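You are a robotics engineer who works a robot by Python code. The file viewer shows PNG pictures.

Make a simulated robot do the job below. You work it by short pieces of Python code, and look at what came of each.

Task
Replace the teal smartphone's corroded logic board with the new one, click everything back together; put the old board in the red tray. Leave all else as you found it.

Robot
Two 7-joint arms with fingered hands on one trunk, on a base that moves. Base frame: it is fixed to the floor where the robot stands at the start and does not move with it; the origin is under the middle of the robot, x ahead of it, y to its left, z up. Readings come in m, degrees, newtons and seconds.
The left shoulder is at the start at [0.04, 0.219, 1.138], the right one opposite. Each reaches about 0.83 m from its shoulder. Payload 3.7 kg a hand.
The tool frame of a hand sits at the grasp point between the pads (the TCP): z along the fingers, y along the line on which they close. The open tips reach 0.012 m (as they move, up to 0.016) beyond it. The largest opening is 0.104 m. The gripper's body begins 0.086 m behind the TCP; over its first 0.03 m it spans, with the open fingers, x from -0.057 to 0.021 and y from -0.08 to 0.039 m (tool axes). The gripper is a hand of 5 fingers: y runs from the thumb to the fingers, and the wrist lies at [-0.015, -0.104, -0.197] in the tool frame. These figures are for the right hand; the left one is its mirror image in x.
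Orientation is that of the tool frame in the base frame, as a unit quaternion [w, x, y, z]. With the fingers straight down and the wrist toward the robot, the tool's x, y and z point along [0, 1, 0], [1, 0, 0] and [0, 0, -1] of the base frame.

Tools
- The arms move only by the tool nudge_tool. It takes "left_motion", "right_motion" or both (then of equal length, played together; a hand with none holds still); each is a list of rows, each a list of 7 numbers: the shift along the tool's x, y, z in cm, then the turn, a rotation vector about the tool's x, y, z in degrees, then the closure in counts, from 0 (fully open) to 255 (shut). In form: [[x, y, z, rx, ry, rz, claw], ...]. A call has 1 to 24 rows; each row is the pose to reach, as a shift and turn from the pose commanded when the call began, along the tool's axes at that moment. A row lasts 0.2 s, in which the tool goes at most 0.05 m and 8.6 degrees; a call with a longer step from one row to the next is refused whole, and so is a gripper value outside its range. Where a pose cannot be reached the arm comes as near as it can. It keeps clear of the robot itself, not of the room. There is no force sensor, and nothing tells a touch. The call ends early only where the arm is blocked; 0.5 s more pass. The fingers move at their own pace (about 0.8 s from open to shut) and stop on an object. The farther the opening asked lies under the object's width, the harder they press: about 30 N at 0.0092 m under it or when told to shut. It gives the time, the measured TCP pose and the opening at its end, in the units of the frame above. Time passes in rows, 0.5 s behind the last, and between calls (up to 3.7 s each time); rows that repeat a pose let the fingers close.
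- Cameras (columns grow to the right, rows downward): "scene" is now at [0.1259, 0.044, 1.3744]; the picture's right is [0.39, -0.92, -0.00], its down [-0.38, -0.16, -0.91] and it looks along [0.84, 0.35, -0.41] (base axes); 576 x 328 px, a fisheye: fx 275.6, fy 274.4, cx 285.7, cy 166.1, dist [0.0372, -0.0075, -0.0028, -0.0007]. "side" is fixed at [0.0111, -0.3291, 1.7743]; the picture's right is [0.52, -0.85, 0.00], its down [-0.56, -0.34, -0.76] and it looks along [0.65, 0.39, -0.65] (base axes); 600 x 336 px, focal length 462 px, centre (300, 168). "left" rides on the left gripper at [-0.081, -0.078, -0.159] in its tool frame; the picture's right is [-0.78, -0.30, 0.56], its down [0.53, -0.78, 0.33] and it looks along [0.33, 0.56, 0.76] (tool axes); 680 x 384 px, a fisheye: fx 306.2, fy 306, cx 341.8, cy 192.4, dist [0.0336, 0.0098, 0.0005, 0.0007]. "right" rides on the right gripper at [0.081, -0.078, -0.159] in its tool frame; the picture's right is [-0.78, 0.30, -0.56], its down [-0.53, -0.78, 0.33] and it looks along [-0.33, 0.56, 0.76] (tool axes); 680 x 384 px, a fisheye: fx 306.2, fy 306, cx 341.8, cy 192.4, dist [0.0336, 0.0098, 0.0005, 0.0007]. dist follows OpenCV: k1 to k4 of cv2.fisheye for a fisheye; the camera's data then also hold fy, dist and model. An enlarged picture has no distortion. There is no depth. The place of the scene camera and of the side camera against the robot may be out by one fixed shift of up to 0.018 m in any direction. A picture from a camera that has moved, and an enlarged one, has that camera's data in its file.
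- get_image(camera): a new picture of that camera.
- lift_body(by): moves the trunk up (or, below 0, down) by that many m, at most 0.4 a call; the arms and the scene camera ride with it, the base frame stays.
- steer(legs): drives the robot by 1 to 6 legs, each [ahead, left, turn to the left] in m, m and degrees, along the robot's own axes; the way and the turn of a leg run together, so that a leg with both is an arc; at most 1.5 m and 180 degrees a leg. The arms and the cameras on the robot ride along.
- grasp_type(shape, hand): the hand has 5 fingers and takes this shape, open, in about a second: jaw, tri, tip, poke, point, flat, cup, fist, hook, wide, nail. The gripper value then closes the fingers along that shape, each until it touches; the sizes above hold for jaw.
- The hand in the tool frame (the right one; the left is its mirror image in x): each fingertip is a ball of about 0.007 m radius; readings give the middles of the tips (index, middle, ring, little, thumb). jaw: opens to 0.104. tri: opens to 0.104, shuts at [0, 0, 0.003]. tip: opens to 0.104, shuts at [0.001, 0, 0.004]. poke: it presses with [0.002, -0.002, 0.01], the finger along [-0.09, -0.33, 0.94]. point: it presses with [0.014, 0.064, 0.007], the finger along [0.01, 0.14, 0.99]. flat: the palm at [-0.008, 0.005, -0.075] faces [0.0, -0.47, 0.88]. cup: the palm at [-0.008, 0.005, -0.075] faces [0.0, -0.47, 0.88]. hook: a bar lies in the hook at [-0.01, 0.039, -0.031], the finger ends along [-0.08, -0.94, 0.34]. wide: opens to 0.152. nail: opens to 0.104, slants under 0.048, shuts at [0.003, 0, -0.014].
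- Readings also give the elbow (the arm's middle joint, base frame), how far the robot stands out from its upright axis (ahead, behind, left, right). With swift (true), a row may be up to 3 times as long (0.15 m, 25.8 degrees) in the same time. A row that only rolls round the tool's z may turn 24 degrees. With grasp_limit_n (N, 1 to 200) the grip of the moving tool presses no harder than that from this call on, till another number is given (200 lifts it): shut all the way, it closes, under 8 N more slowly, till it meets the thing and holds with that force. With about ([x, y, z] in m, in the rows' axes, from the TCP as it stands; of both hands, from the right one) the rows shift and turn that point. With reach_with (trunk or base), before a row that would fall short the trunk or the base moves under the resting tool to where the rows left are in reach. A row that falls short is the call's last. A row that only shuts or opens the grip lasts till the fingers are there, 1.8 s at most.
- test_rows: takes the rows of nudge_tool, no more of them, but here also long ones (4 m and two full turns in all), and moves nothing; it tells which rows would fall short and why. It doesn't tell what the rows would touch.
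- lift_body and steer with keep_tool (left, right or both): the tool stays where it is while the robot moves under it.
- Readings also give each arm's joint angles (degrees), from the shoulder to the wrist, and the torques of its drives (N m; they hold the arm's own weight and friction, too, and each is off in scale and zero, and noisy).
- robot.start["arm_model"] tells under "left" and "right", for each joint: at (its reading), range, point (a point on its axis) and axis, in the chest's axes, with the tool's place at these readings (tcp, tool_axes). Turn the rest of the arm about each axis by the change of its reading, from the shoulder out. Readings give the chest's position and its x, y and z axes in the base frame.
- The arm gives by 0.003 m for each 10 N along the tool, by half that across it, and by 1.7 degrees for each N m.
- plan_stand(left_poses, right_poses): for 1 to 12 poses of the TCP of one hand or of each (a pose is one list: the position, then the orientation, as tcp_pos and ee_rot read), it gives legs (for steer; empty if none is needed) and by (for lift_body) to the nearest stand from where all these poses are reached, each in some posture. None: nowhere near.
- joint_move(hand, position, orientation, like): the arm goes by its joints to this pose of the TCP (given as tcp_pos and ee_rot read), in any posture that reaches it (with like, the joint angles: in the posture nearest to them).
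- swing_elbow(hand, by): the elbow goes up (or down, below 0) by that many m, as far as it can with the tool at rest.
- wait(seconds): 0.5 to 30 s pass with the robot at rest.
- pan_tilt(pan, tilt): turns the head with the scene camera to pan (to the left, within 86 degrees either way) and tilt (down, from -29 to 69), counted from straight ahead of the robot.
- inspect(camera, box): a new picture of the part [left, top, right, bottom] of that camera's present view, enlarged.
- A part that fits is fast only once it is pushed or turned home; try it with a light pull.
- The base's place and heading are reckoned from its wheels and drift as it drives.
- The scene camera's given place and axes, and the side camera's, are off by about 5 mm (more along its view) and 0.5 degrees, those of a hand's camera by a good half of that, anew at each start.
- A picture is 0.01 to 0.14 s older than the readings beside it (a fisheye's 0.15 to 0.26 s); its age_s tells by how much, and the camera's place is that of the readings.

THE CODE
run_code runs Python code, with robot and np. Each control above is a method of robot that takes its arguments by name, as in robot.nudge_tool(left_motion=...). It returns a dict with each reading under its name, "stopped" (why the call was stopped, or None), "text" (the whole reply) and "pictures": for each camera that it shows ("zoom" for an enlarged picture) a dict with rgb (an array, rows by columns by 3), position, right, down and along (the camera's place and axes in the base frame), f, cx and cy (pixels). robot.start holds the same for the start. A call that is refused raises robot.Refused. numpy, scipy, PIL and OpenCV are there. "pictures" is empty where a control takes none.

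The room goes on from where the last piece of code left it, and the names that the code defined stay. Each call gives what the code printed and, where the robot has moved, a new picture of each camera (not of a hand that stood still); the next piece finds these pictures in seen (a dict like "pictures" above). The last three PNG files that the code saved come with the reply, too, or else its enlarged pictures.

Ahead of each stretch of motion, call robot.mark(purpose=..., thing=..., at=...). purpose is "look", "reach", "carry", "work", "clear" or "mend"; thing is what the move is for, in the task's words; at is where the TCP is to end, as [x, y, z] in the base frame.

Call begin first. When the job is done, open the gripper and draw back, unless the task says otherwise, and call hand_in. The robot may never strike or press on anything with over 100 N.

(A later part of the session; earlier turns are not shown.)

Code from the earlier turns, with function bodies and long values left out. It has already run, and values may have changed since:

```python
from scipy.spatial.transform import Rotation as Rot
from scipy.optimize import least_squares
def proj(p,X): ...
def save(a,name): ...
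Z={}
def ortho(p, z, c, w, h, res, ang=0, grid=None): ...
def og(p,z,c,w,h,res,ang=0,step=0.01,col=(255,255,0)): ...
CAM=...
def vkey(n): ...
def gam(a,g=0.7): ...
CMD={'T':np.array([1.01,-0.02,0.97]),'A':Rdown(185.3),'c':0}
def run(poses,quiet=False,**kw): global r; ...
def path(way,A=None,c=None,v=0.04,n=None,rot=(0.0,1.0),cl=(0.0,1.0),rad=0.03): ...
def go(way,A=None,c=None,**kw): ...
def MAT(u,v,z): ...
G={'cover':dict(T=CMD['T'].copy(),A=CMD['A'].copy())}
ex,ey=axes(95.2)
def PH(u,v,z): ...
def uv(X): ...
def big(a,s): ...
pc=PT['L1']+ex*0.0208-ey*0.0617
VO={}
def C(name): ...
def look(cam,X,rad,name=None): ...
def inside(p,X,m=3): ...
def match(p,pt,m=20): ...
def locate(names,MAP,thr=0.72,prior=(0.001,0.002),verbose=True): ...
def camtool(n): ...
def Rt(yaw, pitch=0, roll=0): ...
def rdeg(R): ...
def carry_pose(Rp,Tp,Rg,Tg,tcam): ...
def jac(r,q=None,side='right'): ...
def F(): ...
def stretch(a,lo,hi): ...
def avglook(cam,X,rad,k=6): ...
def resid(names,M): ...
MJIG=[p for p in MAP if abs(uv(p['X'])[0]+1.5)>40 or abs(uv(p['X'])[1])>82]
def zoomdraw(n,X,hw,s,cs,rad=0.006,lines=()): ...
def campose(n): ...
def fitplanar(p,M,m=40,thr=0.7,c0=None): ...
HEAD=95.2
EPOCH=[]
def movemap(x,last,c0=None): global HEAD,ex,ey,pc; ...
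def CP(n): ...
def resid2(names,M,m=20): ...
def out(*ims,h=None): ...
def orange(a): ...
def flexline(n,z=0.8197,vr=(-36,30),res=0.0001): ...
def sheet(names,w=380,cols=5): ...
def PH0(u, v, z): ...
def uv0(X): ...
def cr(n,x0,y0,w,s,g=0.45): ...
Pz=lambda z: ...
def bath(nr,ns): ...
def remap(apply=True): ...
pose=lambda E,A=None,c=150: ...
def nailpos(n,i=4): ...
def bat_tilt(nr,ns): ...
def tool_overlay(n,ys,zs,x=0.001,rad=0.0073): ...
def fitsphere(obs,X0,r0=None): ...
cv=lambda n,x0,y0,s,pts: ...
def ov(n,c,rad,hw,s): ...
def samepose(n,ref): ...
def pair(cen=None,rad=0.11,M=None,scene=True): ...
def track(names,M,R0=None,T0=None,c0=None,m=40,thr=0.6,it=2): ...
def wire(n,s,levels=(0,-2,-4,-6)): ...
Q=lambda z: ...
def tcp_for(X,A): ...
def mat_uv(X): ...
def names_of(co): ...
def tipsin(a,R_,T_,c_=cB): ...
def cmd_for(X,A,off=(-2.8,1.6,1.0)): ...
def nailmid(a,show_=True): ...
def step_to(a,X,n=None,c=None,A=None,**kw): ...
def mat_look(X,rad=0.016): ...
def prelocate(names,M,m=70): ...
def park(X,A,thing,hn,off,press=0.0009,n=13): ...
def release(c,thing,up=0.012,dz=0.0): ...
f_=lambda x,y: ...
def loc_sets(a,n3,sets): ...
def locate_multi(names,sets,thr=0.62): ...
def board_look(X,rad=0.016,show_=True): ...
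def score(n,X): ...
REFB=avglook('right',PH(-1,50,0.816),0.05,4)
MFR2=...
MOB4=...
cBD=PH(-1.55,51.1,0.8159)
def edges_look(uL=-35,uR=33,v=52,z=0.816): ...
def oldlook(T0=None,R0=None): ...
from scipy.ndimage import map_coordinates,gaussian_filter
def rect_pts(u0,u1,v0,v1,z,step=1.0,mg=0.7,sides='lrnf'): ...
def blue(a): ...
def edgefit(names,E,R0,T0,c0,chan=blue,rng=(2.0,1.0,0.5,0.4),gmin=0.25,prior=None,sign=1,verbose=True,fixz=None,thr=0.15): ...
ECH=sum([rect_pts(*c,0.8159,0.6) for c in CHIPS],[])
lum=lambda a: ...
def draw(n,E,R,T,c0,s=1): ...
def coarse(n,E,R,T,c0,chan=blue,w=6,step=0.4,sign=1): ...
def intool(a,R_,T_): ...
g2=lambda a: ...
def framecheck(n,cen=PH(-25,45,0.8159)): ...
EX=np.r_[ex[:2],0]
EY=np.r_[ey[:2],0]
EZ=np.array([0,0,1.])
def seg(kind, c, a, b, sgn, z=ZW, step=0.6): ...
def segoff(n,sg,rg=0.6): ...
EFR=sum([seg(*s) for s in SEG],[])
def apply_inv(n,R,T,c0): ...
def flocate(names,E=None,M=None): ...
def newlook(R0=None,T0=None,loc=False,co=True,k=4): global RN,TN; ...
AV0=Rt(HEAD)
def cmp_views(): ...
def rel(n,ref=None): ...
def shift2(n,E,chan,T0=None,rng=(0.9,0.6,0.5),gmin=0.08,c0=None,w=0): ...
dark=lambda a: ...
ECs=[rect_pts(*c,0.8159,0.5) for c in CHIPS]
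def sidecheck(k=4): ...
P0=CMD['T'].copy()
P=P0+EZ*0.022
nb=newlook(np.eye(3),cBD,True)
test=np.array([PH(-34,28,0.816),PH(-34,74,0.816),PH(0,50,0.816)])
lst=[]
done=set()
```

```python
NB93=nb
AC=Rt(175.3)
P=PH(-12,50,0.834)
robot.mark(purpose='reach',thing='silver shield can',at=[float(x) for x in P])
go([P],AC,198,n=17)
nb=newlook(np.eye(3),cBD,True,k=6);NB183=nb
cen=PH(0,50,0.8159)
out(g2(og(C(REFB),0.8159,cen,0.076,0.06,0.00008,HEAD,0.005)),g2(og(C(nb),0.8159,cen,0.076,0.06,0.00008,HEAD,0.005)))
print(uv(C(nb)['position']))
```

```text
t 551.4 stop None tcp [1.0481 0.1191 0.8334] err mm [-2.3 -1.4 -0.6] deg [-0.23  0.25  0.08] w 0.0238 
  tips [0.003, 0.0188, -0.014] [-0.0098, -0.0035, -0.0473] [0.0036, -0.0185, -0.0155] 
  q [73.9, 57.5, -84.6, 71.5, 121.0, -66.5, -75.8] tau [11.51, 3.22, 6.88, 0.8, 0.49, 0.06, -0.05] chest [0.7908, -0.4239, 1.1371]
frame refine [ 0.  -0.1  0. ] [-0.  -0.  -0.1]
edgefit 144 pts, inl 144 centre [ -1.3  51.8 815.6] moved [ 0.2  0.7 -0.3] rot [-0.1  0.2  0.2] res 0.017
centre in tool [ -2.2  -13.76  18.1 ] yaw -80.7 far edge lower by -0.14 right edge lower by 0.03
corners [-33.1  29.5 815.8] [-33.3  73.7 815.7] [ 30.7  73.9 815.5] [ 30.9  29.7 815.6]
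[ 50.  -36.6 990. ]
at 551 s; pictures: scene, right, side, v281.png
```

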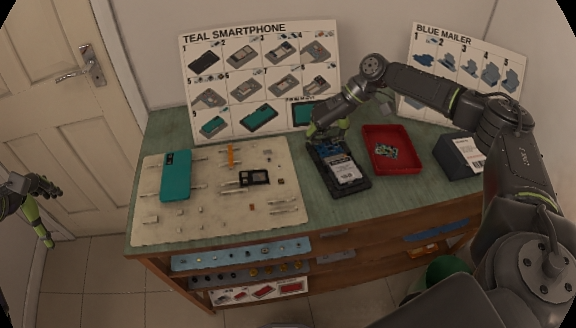

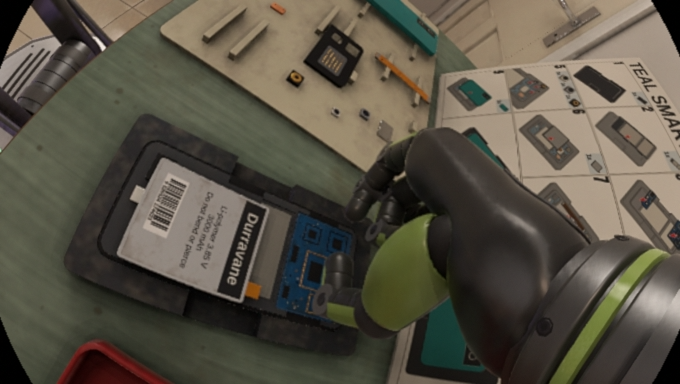

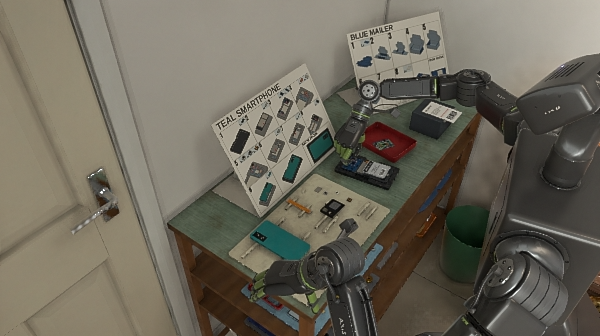

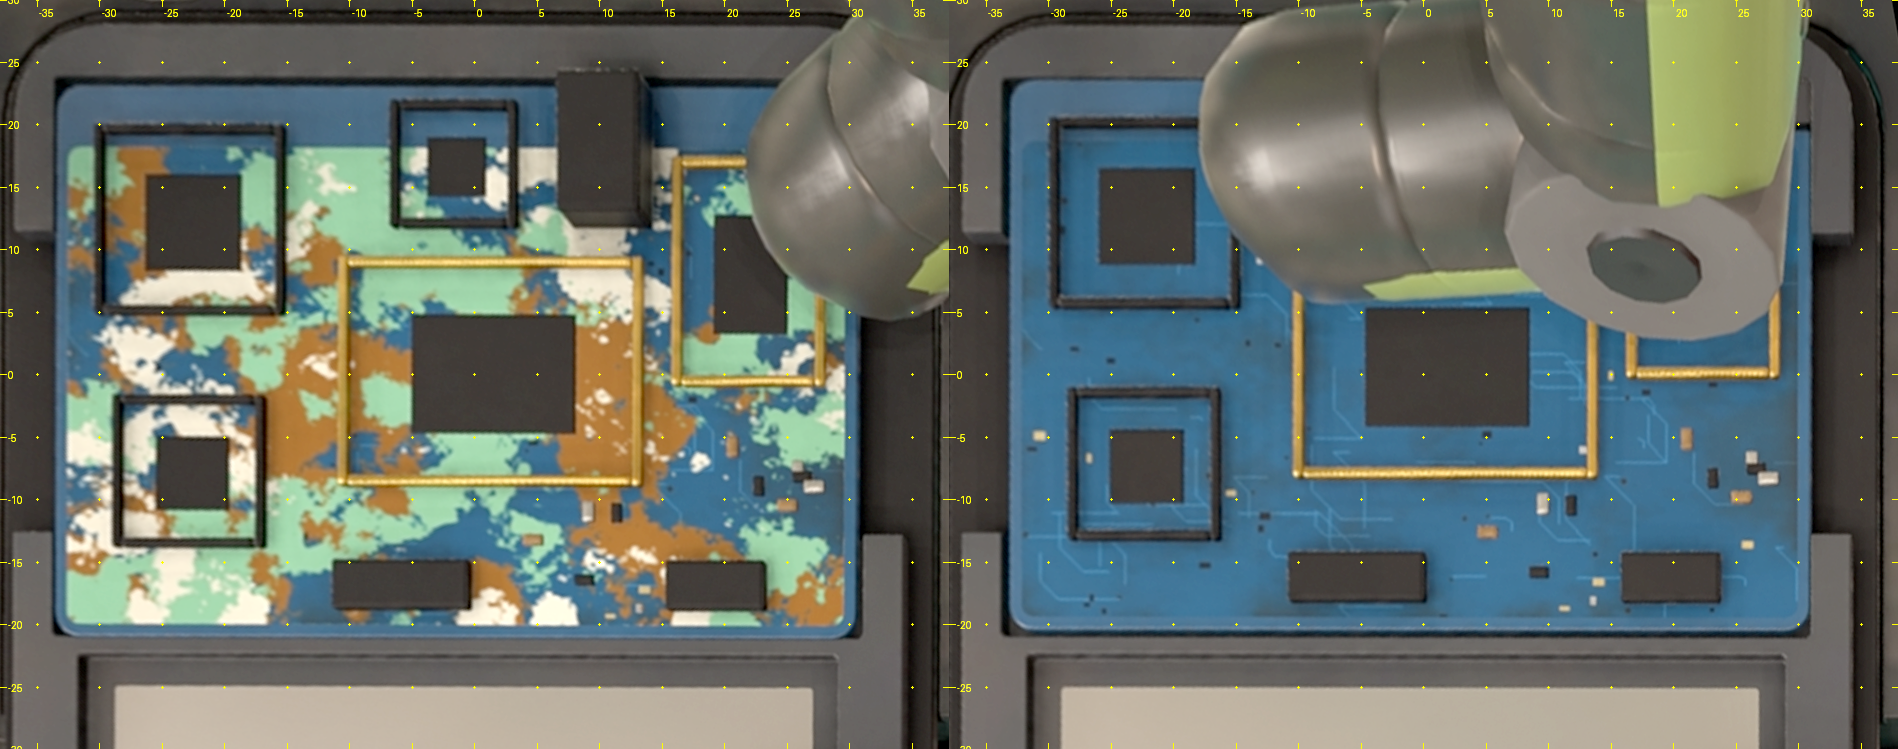

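```python
print(EPOCH if len(str(EPOCH))<1500 else type(EPOCH))
early=[]
for n in Z:
    if not(n[0]=='z' and n[1:].isdigit()) or CAM.get(n)!='right' or int(n[1:])>=763: continue
    p=C(n)
    if not inside(p,np.array([PH(-36,26,0.816),PH(-36,50,0.816),PH(-15,26,0.816)])): continue
    sc=p['f']/np.linalg.norm(test[2]-p['position'])/1000
    if sc>5: early.append((n,round(sc,1)))
print(early)
```

```text
[(305, array([[ 0.9996,  0.0268,  0.    ],
       [-0.0268,  0.9996, -0.    ],
       [-0.    ,  0.    ,  1.    ]]), array([1.0648, 0.0746, 0.815 ]), array([ 0.0009, -0.0024,  0.    ])), (384, array([[ 1.    ,  0.0067,  0.    ],
       [-0.0067,  1.    , -0.    ],
       [-0.    ,  0.    ,  1.    ]]), array([1.0656, 0.0721, 0.815 ]), array([-0.0004, -0.0009,  0.    ]))]
[('z8', np.float64(7.0)), ('z15', np.float64(6.9)), ('z19', np.float64(5.0)), ('z22', np.float64(6.6)), ('z29', np.float64(6.9)), ('z36', np.float64(7.0)), ('z39', np.float64(7.0)), ('z43', np.float64(5.0)), ('z46', np.float64(5.4)), ('z53', np.float64(5.4)), ('z63', np.float64(5.4)), ('z85', np.float64(6.4)), ('z96', np.float64(6.5)), ('z102', np.float64(6.5)), ('z106', np.float64(6.3)), ('z111', np.float64(6.1)), ('z115', np.float64(5.4)), ('z144', np.float64(6.7)), ('z175', np.float64(6.6)), ('z179', np.float64(5.3)), ('z218', np.float64(6.6)), ('z227', np.float64(6.2)), ('z234', np.float64(6.5)), ('z241', np.float64(6.5)), ('z244', np.float64(6.3)), ('z255', np.float64(6.5)), ('z262', np.float64(6.3)), ('z269', np.float64(6.3)), ('z276', np.float64(6.6)), ('z279', np.float64(6.3)), ('z300', np.float64(6.1)), ('z303', np.float64(6.2)), ('z308', np.float64(5.8)), ('z313', np.float64(5.8)), ('z319', np.float64(5.8)), ('z324', np.float64(5.9)), ('z327', np.float64(5.9)), ('z329', np.float64(5.7)), ('z334',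 np.float64(5.8)), ('z341', np.float64(6.5)), ('z360', np.float64(6.2)), ('z368', np.float64(6.1)), ('z374', np.float64(5.9)), ('z380', np.float64(6.0)), ('z386', np.float64(5.9)), ('z392', np.float64(5.9)), ('z398', np.float64(6.3)), ('z412', np.float64(6.2)), ('z418', np.float64(6.9)), ('z423', np.float64(6.9)), ('z430', np.float64(6.2)), ('z436', np.float64(6.2)), ('z453', np.float64(6.1)), ('z461', np.float64(6.1)), ('z482', np.float64(6.0)), ('z573', np.float64(5.3))]
at 551 s; pictures: none, as the robot has not moved
```

```python
ims=[]
for n in ['z36','z102','z144','z241','z303','z418','z763',NB183]:
    ims.append(g2(og(C(n),0.8159,PH(-29,37,0.8159),0.024,0.034,0.00005,HEAD,0.005)));print(n,uv(C(n)['position']).round())
save(np.vstack([np.hstack(ims[:4]),np.hstack(ims[4:])]),'early.png')
```

```text
z36 [ 76. -21. 980.]
z102 [-68. -10. 971.]
z144 [ 74. -80. 977.]
z241 [ 78. -81. 979.]
z303 [ 77. -81. 978.]
z418 [124.  36. 958.]
z763 [ 46. -42. 979.]
z1437 [ 50. -37. 990.]
at 551 s; pictures: early.png
```

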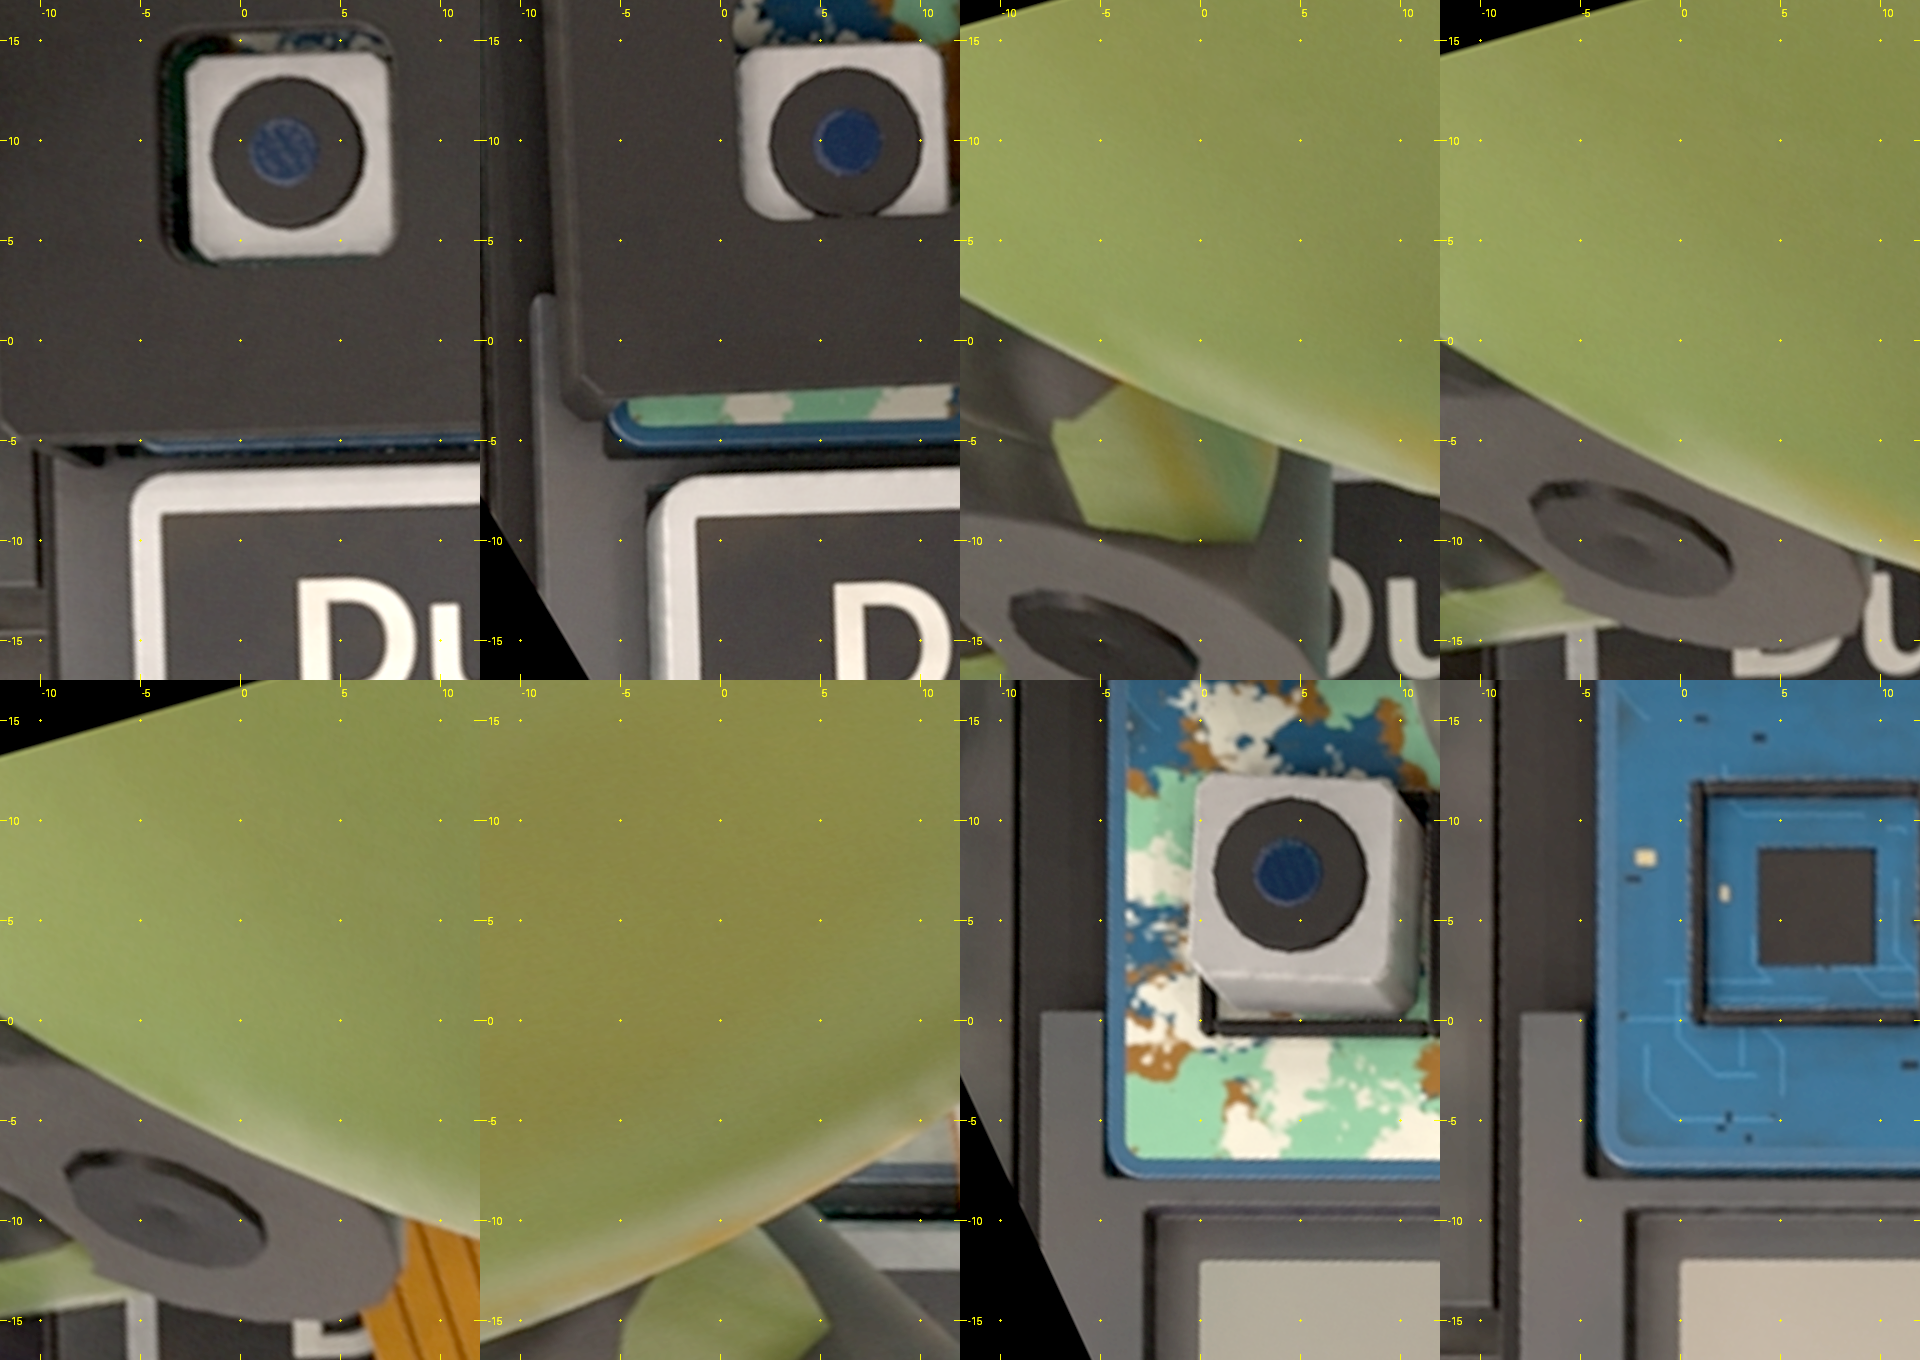

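```python
RB,TB=edgefit([NB93,NB183],ECH,np.eye(3),cBD+EX*0.0005+EY*0.0006,cBD,blue,(0.5,0.4),0.2,prior=0.02)
print(G['ag_rest'],G['cu_rest'])
P=G['ag_rest']['T']+EZ*0.013
robot.mark(purpose='reach',thing='silver shield can',at=[float(x) for x in P])
go([np.r_[P[:2],0.836],P],G['ag_rest']['A'],198,n=11,rad=0.025,grasp_limit_n=2)
XA=MAT(147,88,0.8069)
n4=avglook('right',XA,0.025,3);n2=avglook('scene',XA,0.03,3)
out(gam(Z[n4]['rgb']),gam(og(C(n4),0.8069,XA,0.04,0.04,0.00005,85.3,0.005)),gam(og(C(n2),0.8069,XA,0.04,0.04,0.00005,85.3,0.005)),h=640)
```

```text
edgefit 301 pts, inl 299 centre [ -1.1  51.5 816.2] moved [0.4 0.4 0.3] rot [-0.  -0.1  0.2] res 0.026
{'T': array([0.9104, 0.1616, 0.7959]), 'A': array([[-0.0819, -0.9966, -0.0122],
       [-0.9966,  0.0819,  0.001 ],
       [ 0.    ,  0.0122, -0.9999]]), 'img': ('z931', 'z932')} {'T': array([0.8417, 0.0066, 0.7955]), 'A': array([[-0.9966,  0.0819,  0.0014],
       [ 0.0819,  0.9965,  0.0174],
       [ 0.    ,  0.0175, -0.9998]]), 'img': ('z904', 'z905')}
t 553.9 stop None tcp [0.9086 0.1605 0.8095] err mm [-1.8 -1.1  0.6] deg [-0.35 -0.04  0.08] w 0.0239 
  tips [0.003, 0.0188, -0.014] [-0.0098, -0.0035, -0.0473] [0.0036, -0.0185, -0.0155] 
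  q [74.0, 37.8, -86.0, 62.7, 116.2, -59.6, -66.1] tau [13.83, 1.91, 6.76, 1.28, 0.42, 0.31, -0.05] chest [0.7897, -0.4221, 1.1368]
at 554 s; pictures: scene, right, side, v282.png
```

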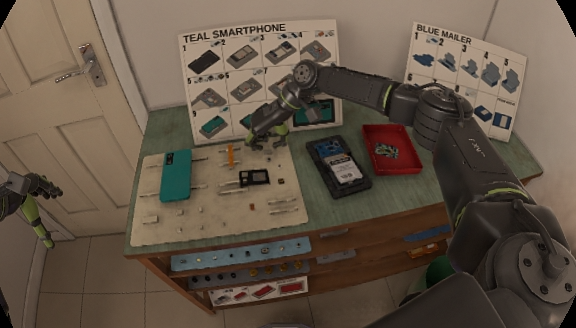

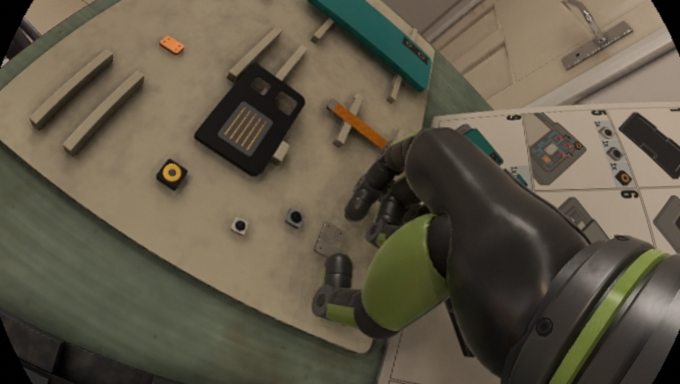

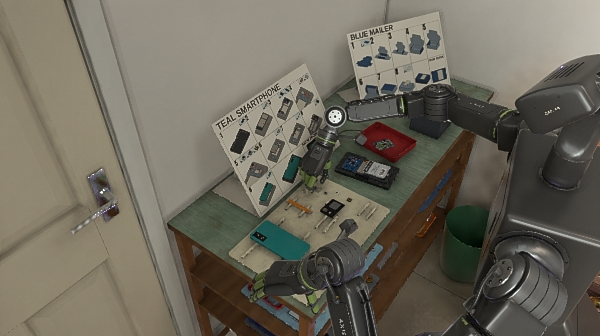

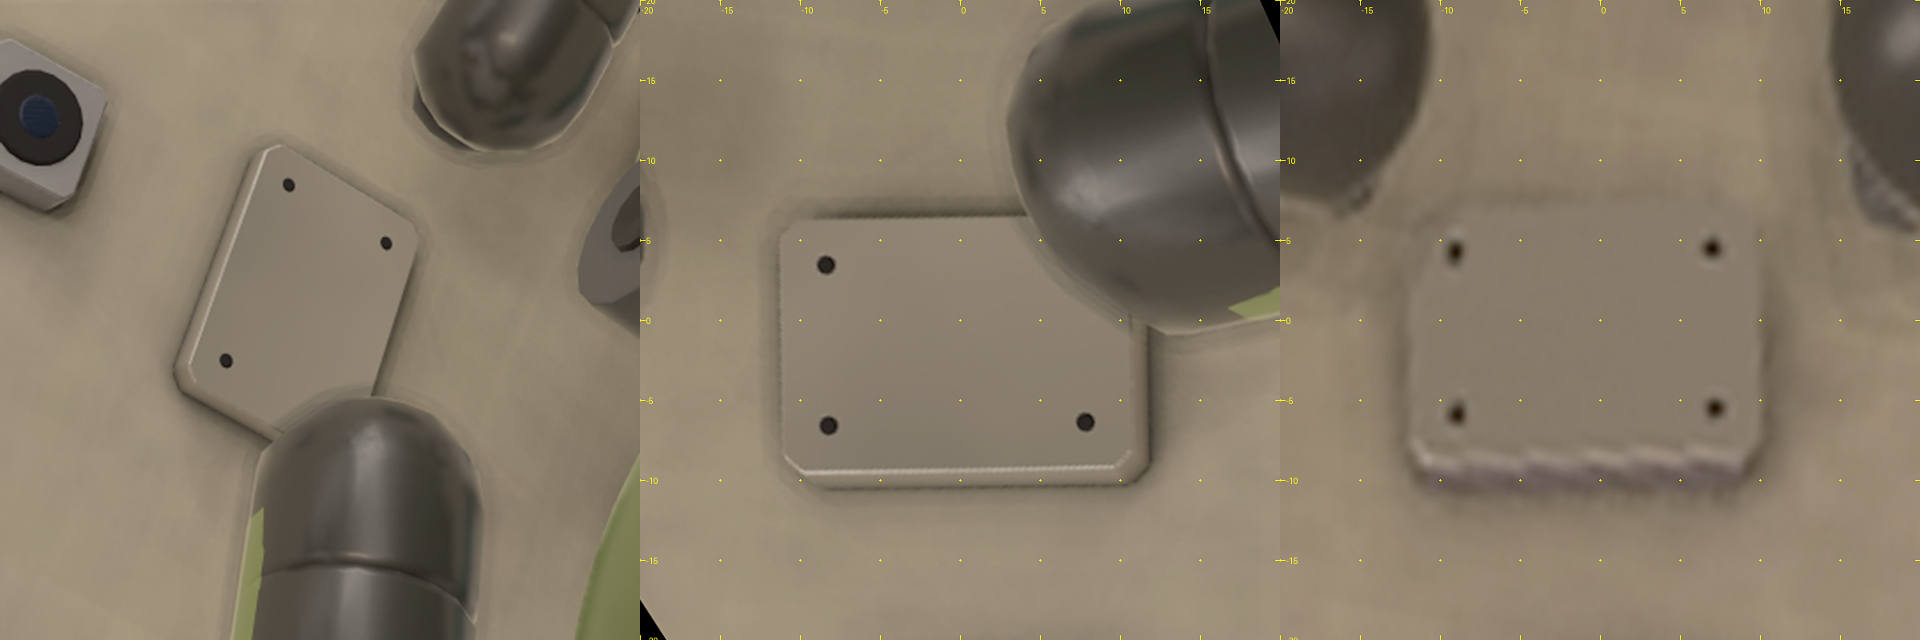

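```python
def dot(n,X,rad=1.6,R=None,dk=0.6):
    p=C(n)
    if not inside(p,np.array([X+[a*0.002,b*0.002,0] for a in(-1,1) for b in(-1,1)])): return None
    for it,rr in enumerate((rad,1.0)):
        res=0.00004;im=ortho(p,X[2],X,2*rr/1000,2*rr/1000,res,90).astype(float).mean(2);g=gaussian_filter(im,2)
        H,W=g.shape;yy,xx=np.mgrid[:H,:W];bg=np.median(g);j,i=np.unravel_index(np.argmin(gaussian_filter(im,6)),g.shape)
        if g[j,i]>dk*bg: return None
        from scipy.ndimage import label
        m=g<(bg+g[j,i])/2;L_,_=label(m);m=L_==L_[j,i];ar=m.sum()*(res*1000)**2
        if not(0.4<ar<1.9): 
            if it==1: return None
        X=X+np.array([(xx[m].mean()-W/2)*res,-(yy[m].mean()-H/2)*res,0])
    return X
for n in [k for k,_ in lst]:
    if int(n[1:])>935: break
    d=[dot(n,PH(1.3+a*8,50.2+b*5,0.8183)) for a,b in((-1,-1),(1,-1),(1,1),(-1,1))]
    if sum(x is not None for x in d)>=3: print(n,uv(C(n)['position']).round(),[None if x is None else (round((x-pc)@ex*1000,2),round((x-pc)@ey*1000,2)) for x in d])
```

```text
z878 [-52. -17. 978.] [(np.float64(-6.25), np.float64(45.3)), (np.float64(9.75), np.float64(45.24)), (np.float64(9.8), np.float64(55.25)), (np.float64(-6.2), np.float64(55.3))]
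at 554 s; pictures: none, as the robot has not moved
```

```python
cAG=PH(1.5,50.05,0.8183)
DAG=[cAG+(EX*a*8+EY*b*5)/1000 for a,b in((-1,-1),(1,-1),(1,1),(-1,1))]
def dotpose(names,D,R0,T0,c0,prior=0.3,rad=1.8,fixz=None):
    R,T=R0,np.array(T0,float)
    for it in range(2):
        obs=[]
        for n in names:
            for X in D:
                Y=dot(n,R@(X-c0)+T,rad if it==0 else 1.2)
                if Y is not None: obs.append((n,X,proj(C(n),Y),C(n)['f']/np.linalg.norm(Y-C(n)['position'])/1000))
        if len(obs)<2: print('dots: too few',len(obs));return R,T
        def f(x):
            Rn=Rot.from_rotvec(x[3:]/50).as_matrix()@R0
            e=np.concatenate([(proj(C(n),Rn@(X-c0)+T0+x[:3]/1000)-q)/s/0.02 for n,X,q,s in obs])
            return np.r_[e,x[3:5]/50/np.radians(prior),(x[2]/3 if fixz is None else (T0[2]*1000+x[2]-fixz*1000)/0.05)]
        s_=least_squares(f,np.zeros(6));R=Rot.from_rotvec(s_.x[3:]/50).as_matrix()@R0;T=T0+s_.x[:3]/1000
    print('dots',len(obs),'centre',uv(T),'off seat',np.round(uv(T)-uv(c0),2),'rot',rdeg(R),'res',np.round(np.abs(s_.fun[:2*len(obs)]).max()*0.02,3));return R,T
def intool2(a,R_,T_):
    t,A=camtool(a);X=A.T@(T_-t)*1000;U=A.T@(R_@EX);V=A.T@(R_@EY)
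    print('centre in tool',np.round(X,2),'u axis',np.round(U,3),'v axis',np.round(V,3));return X
RM=Rot.from_euler('z',85.3-HEAD,degrees=True).as_matrix()
RA,TA=dotpose([n4],DAG,RM,MAT(146.7,86.5,0.8069),cAG);Xc=intool2(n4,RA,TA);print(TA,CMD['A'].T@camtool(n4)[1])
```

```text
dots 3 centre [-151.4   96.6  807.4] off seat [-152.9   46.5  -10.9] rot [ 0.1  0.  -7.2] res 0.004
centre in tool [3.23 0.49 1.88] u axis [-0.015 -1.    -0.009] v axis [-1.     0.015 -0.007]
[0.9086 0.159  0.8074] [[ 1.     -0.0009  0.0055]
 [ 0.0009  1.     -0.0031]
 [-0.0055  0.0031  1.    ]]
at 554 s; pictures: none, as the robot has not moved
```

```python
d=CMD['A']@(Xc-[3.8,-0.8,-9.5])/1000;P=CMD['T']+d;A2=Rt(176.1)
robot.mark(purpose='reach',thing='silver shield can',at=[float(x) for x in P])
run(path([CMD['T']+d*[1,1,0.3],P],A2,n=5,rad=0.003,rot=(0,0.5))+[(P,A2,198)]);F()
n4=avglook('right',TA,0.025,3);RA,TA=dotpose([n4],DAG,RA,TA,cAG,rad=2.5);Xc=intool2(n4,RA,TA)
n2=look('scene',TA,0.03);out(gam(Z[n4]['rgb']),big(gam(Z[n2]['rgb'])[188:388,188:388],4),h=800)
```

```text
t 555.5 stop None tcp [0.9064 0.1621 0.7978] err mm [-2.7 -0.2  0.2] deg [ 0.    0.   -0.31] w 0.024 
  tips [0.003, 0.0188, -0.014] [-0.0098, -0.0035, -0.0473] [0.0036, -0.0185, -0.0155] 
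  q [73.0, 36.8, -86.0, 61.4, 115.5, -59.1, -67.2] tau [13.67, 2.69, 6.19, 1.59, 0.39, 0.15, -0.06] chest [0.7896, -0.4221, 1.1368]
  F [0.3 0.7 1.1]
dots 3 centre [-151.5   94.9  808.9] off seat [-153.    44.8   -9.4] rot [ 0.1  0.1 -7.1] res 0.004
centre in tool [  3.89  -1.35 -11.03] u axis [-0.006 -1.     0.002] v axis [-1.     0.006 -0.001]
at 556 s; pictures: scene, right, side, v283.png
```

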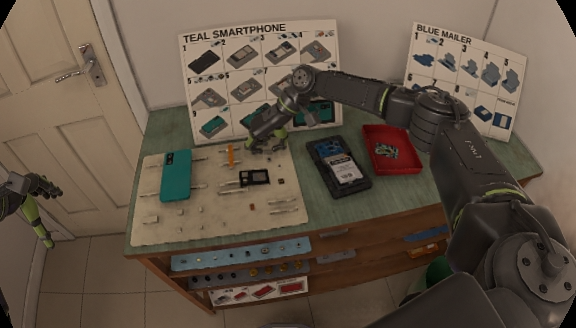

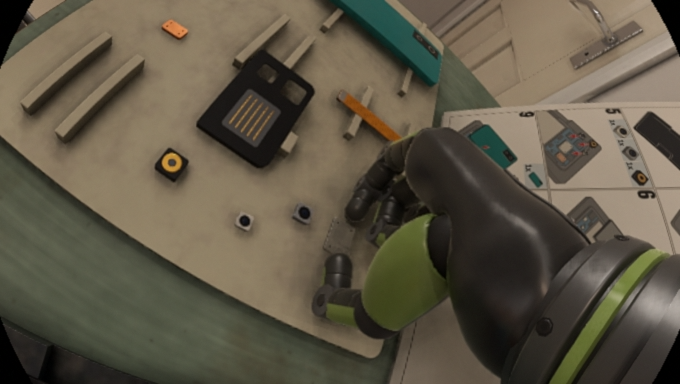

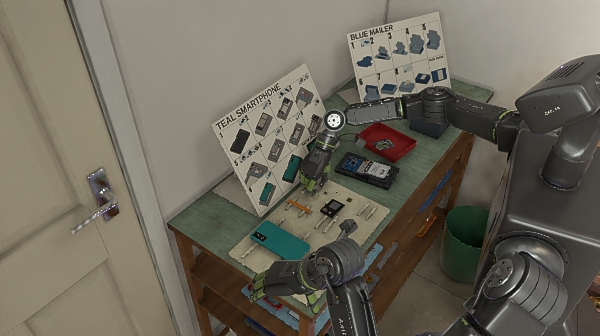

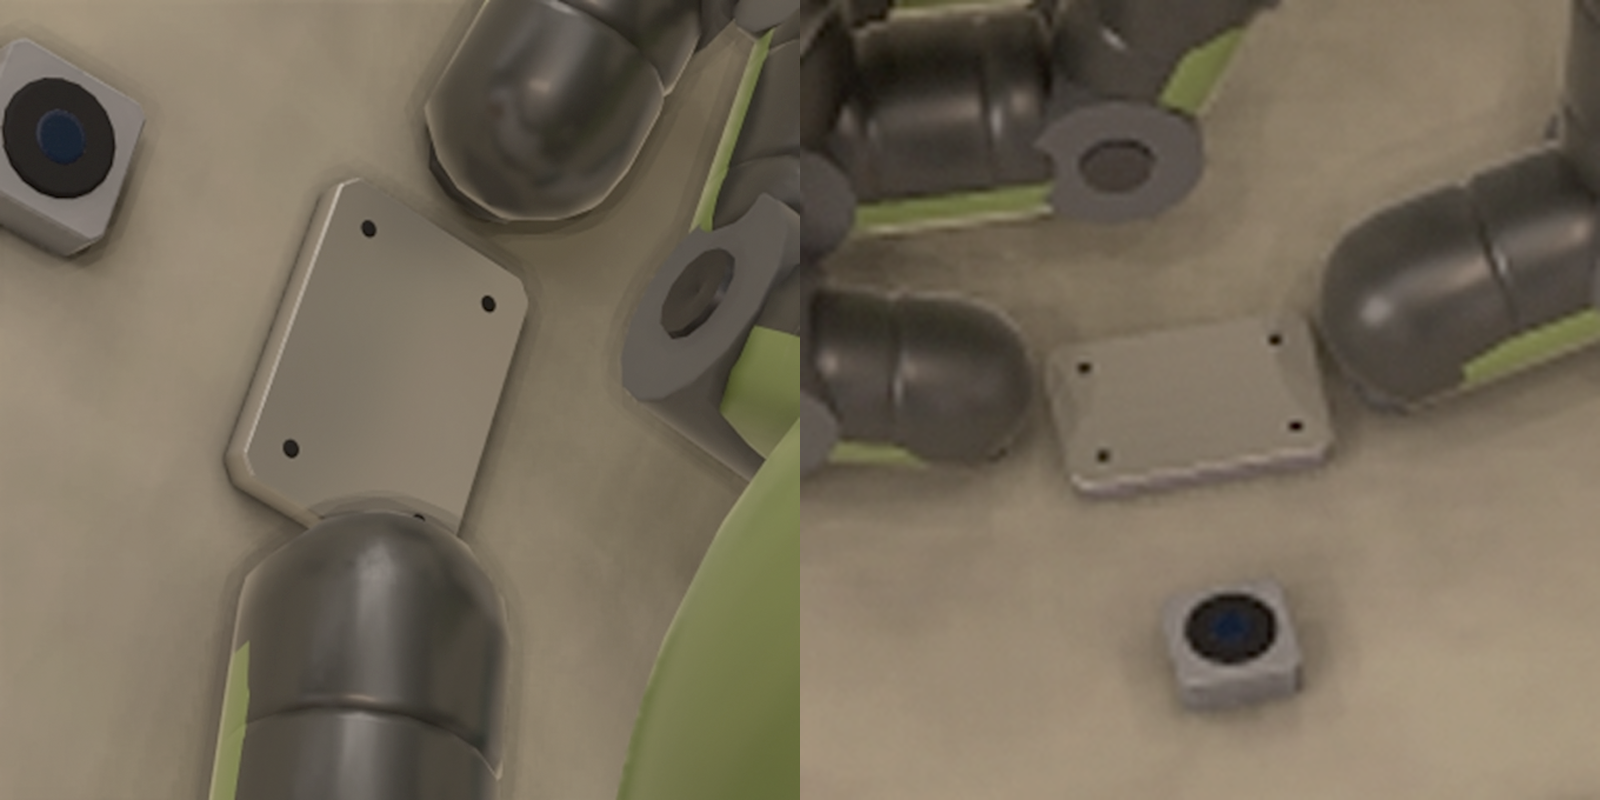

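```python
P0=CMD['T'].copy();A0=CMD['A']
robot.mark(purpose='reach',thing='silver shield can',at=[float(x) for x in P0])
run([(P0,A0,210),(P0,A0,221),(P0,A0,221)],grasp_limit_n=2)
robot.mark(purpose='carry',thing='silver shield can',at=[float(x) for x in P0+EZ*0.012])
run([(P0+EZ*z,A0,221) for z in (0.002,0.005,0.0085,0.012)])
n4=avglook('right',TA+EZ*0.01,0.025,4);RA,TA=dotpose([n4],DAG,RA,TA+EZ*0.011,cAG,rad=2.5);Xc=intool2(n4,RA,TA)
n2=look('scene',TA,0.03);out(gam(Z[n4]['rgb']),big(gam(Z[n2]['rgb'])[188:388,188:388],4),h=800)
```

```text
t 557.3 stop None tcp [0.9067 0.162  0.7979] err mm [-2.4 -0.3  0.3] deg [ 0.    0.   -0.31] w 0.0189 
  tips [0.0032, 0.0152, -0.0131] [-0.0096, -0.004, -0.0513] [0.0034, -0.0164, -0.0152] 
  q [73.0, 36.8, -86.0, 61.4, 115.5, -59.2, -67.2] tau [14.06, 2.19, 6.24, 1.39, 0.35, 0.25, 0.0] chest [0.7897, -0.4222, 1.1368]
t 558.4 stop None tcp [0.9069 0.1613 0.8093] err mm [-2.2 -1.  -0.3] deg [ 0.16 -0.01 -0.31] w 0.0183 
  tips [0.0032, 0.0152, -0.0131] [-0.0096, -0.004, -0.0513] [0.0034, -0.0164, -0.0152] 
  q [74.0, 37.5, -85.8, 62.9, 115.1, -59.8, -65.8] tau [14.07, 2.44, 6.74, 1.49, 0.41, 0.18, 0.02] chest [0.7897, -0.4221, 1.1368]
dots 3 centre [-152.2   94.3  819.7] off seat [-153.7   44.2    1.4] rot [ 0.3  0.  -7. ] res 0.011
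centre in tool [  3.68  -0.87 -10.77] u axis [-0.009 -1.     0.003] v axis [-1.     0.009 -0.006]
at 558 s; pictures: scene, right, side, v284.png
```

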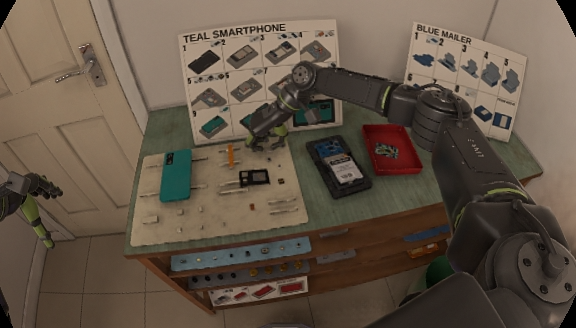

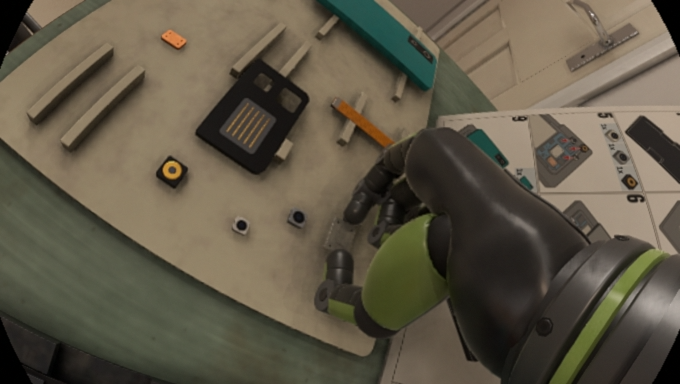

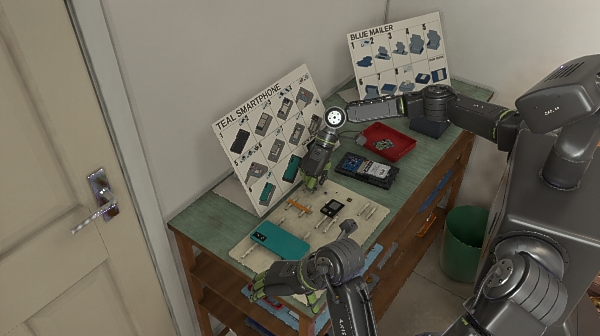

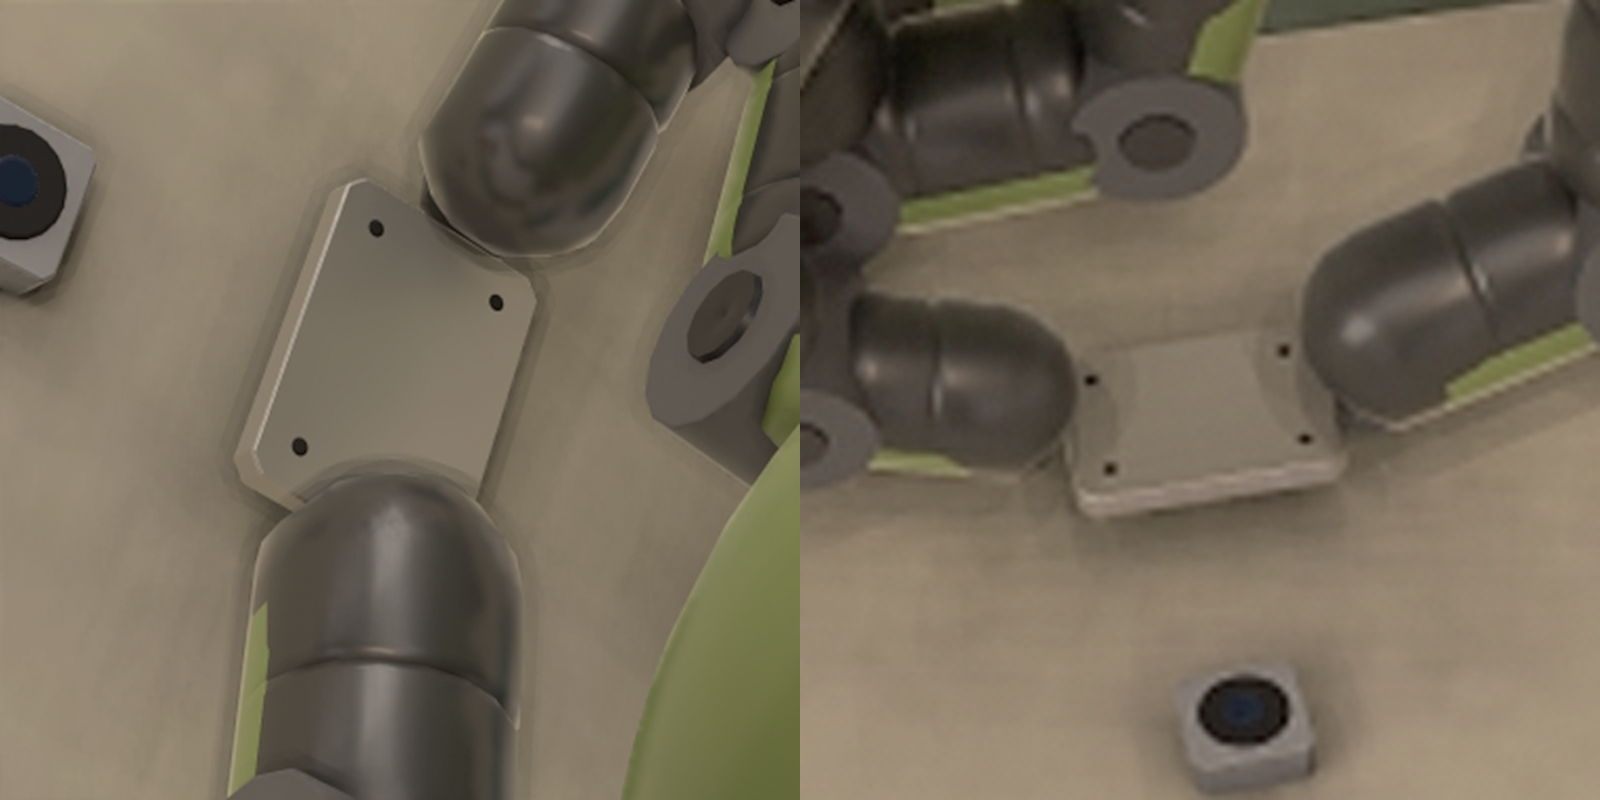

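```python
EVIS=[list(e) for e in ECs]
def blocate(names,E=None,zfree=True,verbose=True):
    """camera fixed on the new board's chips (board taken at its model pose)"""
    E=ECH if E is None else E;n=names[-1]
    if CAM[n]=='right':
        prelocate(names,MJIG+MFR2);locate(names,MJIG+MFR2,0.62,prior=(0.003,0.002),verbose=False)
        T0=coarse(n,E,np.eye(3),cBD+(EX*0.4+EY*0.5)/1000,cBD,blue,1.2,0.3)
        R,T=edgefit([n],E,np.eye(3),T0,cBD,blue,(0.7,0.5,0.4),0.2,prior=0.05,fixz=None if zfree else cBD[2],verbose=False)
    else:
        T0=coarse(n,E,np.eye(3),cBD,cBD,blue,3.6,0.4)
        R,T=edgefit([n],E,np.eye(3),T0,cBD,blue,(0.8,0.6,0.6),0.15,prior=0.002,fixz=cBD[2],verbose=False)
    if verbose: print(CAM[n],'board refine',np.round(uv(T)-uv(cBD),2),rdeg(R))
    apply_inv(n,R,T,cBD)
def views(X,E=None,k=4,side=False):
    a=look('right',PH(0,30,0.82),0.10);n=avglook('right',PH(-2,50,0.816),0.042,k);blocate([a,n],E)
    s=avglook('scene',PH(-2,50,0.816),0.042,k);blocate([s],E)
    n4=avglook('right',X,0.02,k)
    return n4,s,n
t,A=camtool(n4)
P,A2=carry_pose(RA,TA,Rot.from_euler('z',0.2,degrees=True).as_matrix(),cAG+(EX*0.4+EY*0.5)/1000+EZ*0.008,t)
robot.mark(purpose='carry',thing='silver shield can',at=[float(x) for x in P])
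go([CMD['T']+[0.003,0,0.022],P+EZ*0.018,P],A2,n=15,rad=0.015,rot=(0.1,0.75))
n4,s,n=views(cAG+EZ*0.008)
RA,TA=dotpose([n4,s],DAG,np.eye(3),cAG+EZ*0.008,cAG,prior=2,rad=2.5);Xc=intool2(n4,RA,TA)
out(draw(n,ECH,np.eye(3),cBD,cBD),draw(s,ECH,np.eye(3),cBD,cBD),h=800)
```

```text
t 561.8 stop None tcp [1.0623 0.126  0.8146] err mm [-2.7 -1.3 -1.5] deg [-0.23 -0.19 -0.34] w 0.0183 
  tips [0.0032, 0.0152, -0.0131] [-0.0096, -0.004, -0.0513] [0.0034, -0.0164, -0.0152] 
  q [71.8, 52.7, -82.8, 60.8, 121.7, -74.0, -87.5] tau [11.79, 3.7, 6.13, 1.21, 0.5, 0.06, -0.02] chest [0.7904, -0.4225, 1.1379]
right board refine [0.2 0.5 0.1] [ 0. -0. -0.]
scene board refine [ 1.9 -1.1  0. ] [ 0.  -0.   0.1]
dots 2 centre [  2.4  50.3 824. ] off seat [0.9 0.2 5.7] rot [ 0.1 -0.1  2.6] res 0.106
centre in tool [ 7.15 -2.44 -8.24] u axis [-0.051 -0.999  0.002] v axis [-0.999  0.051 -0.011]
at 562 s; pictures: scene, right, side, v285.png
```

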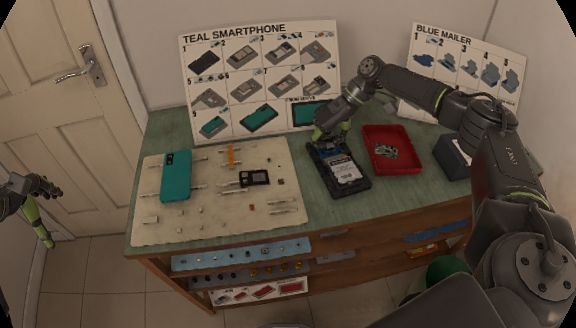

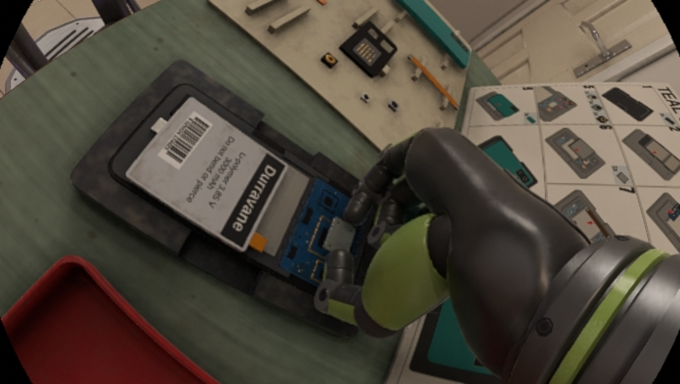

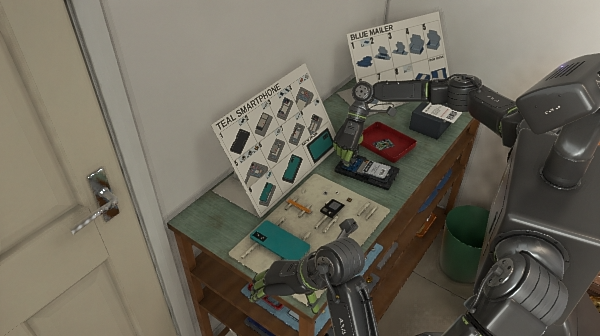

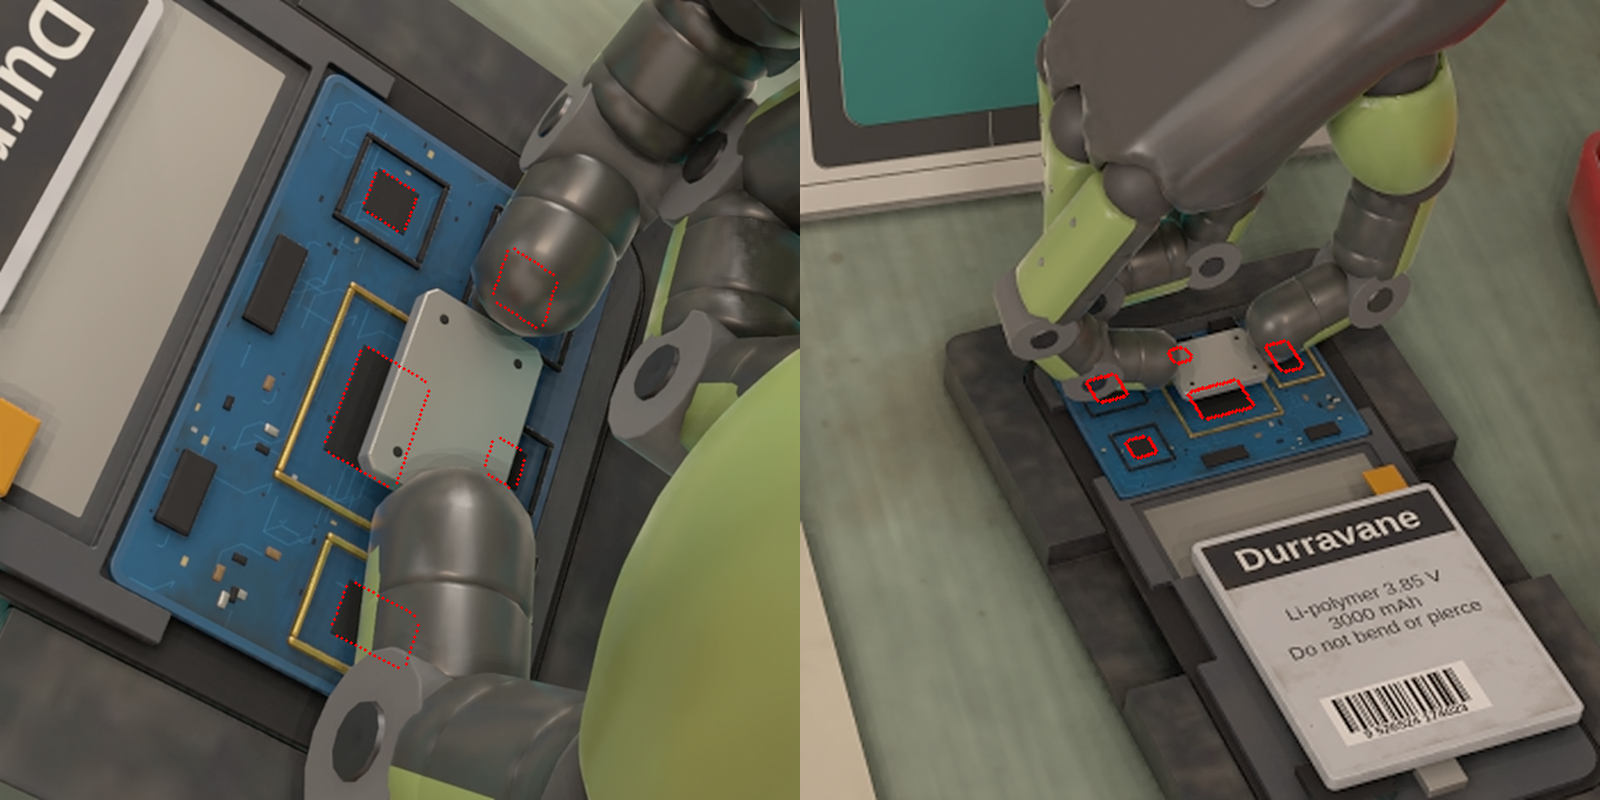

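```python
def setheld(n,R_,T_):
    global HELD;t,A=camtool(n);HELD=(A.T@R_,A.T@(T_-t))
def held(n):
    t,A=camtool(n);return A@HELD[0],t+A@HELD[1]
HELD=(np.array([[-0.009,-1,0.003],[-1,0.009,-0.006]]),np.array([3.68,-0.87,-10.77])/1000)
U_=HELD[0][0]/np.linalg.norm(HELD[0][0]);V_=HELD[0][1]-U_*(U_@HELD[0][1]);V_/=np.linalg.norm(V_)
HELD=(np.stack([U_,V_,np.cross(U_,V_)],1)@np.stack([EX,EY,EZ]),HELD[1])
R0,T0=held(n4);print(uv(T0),rdeg(R0))
RA,TA=dotpose([n4],DAG,R0,T0,cAG,prior=0.5);Xc=intool2(n4,RA,TA)
RA,TA=dotpose([n4,s],DAG,RA,TA,cAG,prior=2);Xc=intool2(n4,RA,TA)
```

```text
[  0.8  53.8 826.4] [-0.2 -0.1  0.2]
dots 3 centre [  0.8  53.8 826.3] off seat [-0.7  3.7  8. ] rot [ 0.8 -0.2  0.1] res 0.014
centre in tool [  3.68  -0.82 -10.59] u axis [-0.008 -1.     0.002] v axis [-1.     0.008 -0.023]
dots 6 centre [  0.4  54.2 825.6] off seat [-1.1  4.1  7.3] rot [ 1.4 -0.5  0.1] res 0.082
centre in tool [ 3.3  -0.41 -9.91] u axis [-0.007 -1.    -0.003] v axis [-0.999  0.007 -0.033]
at 562 s; pictures: none, as the robot has not moved
```

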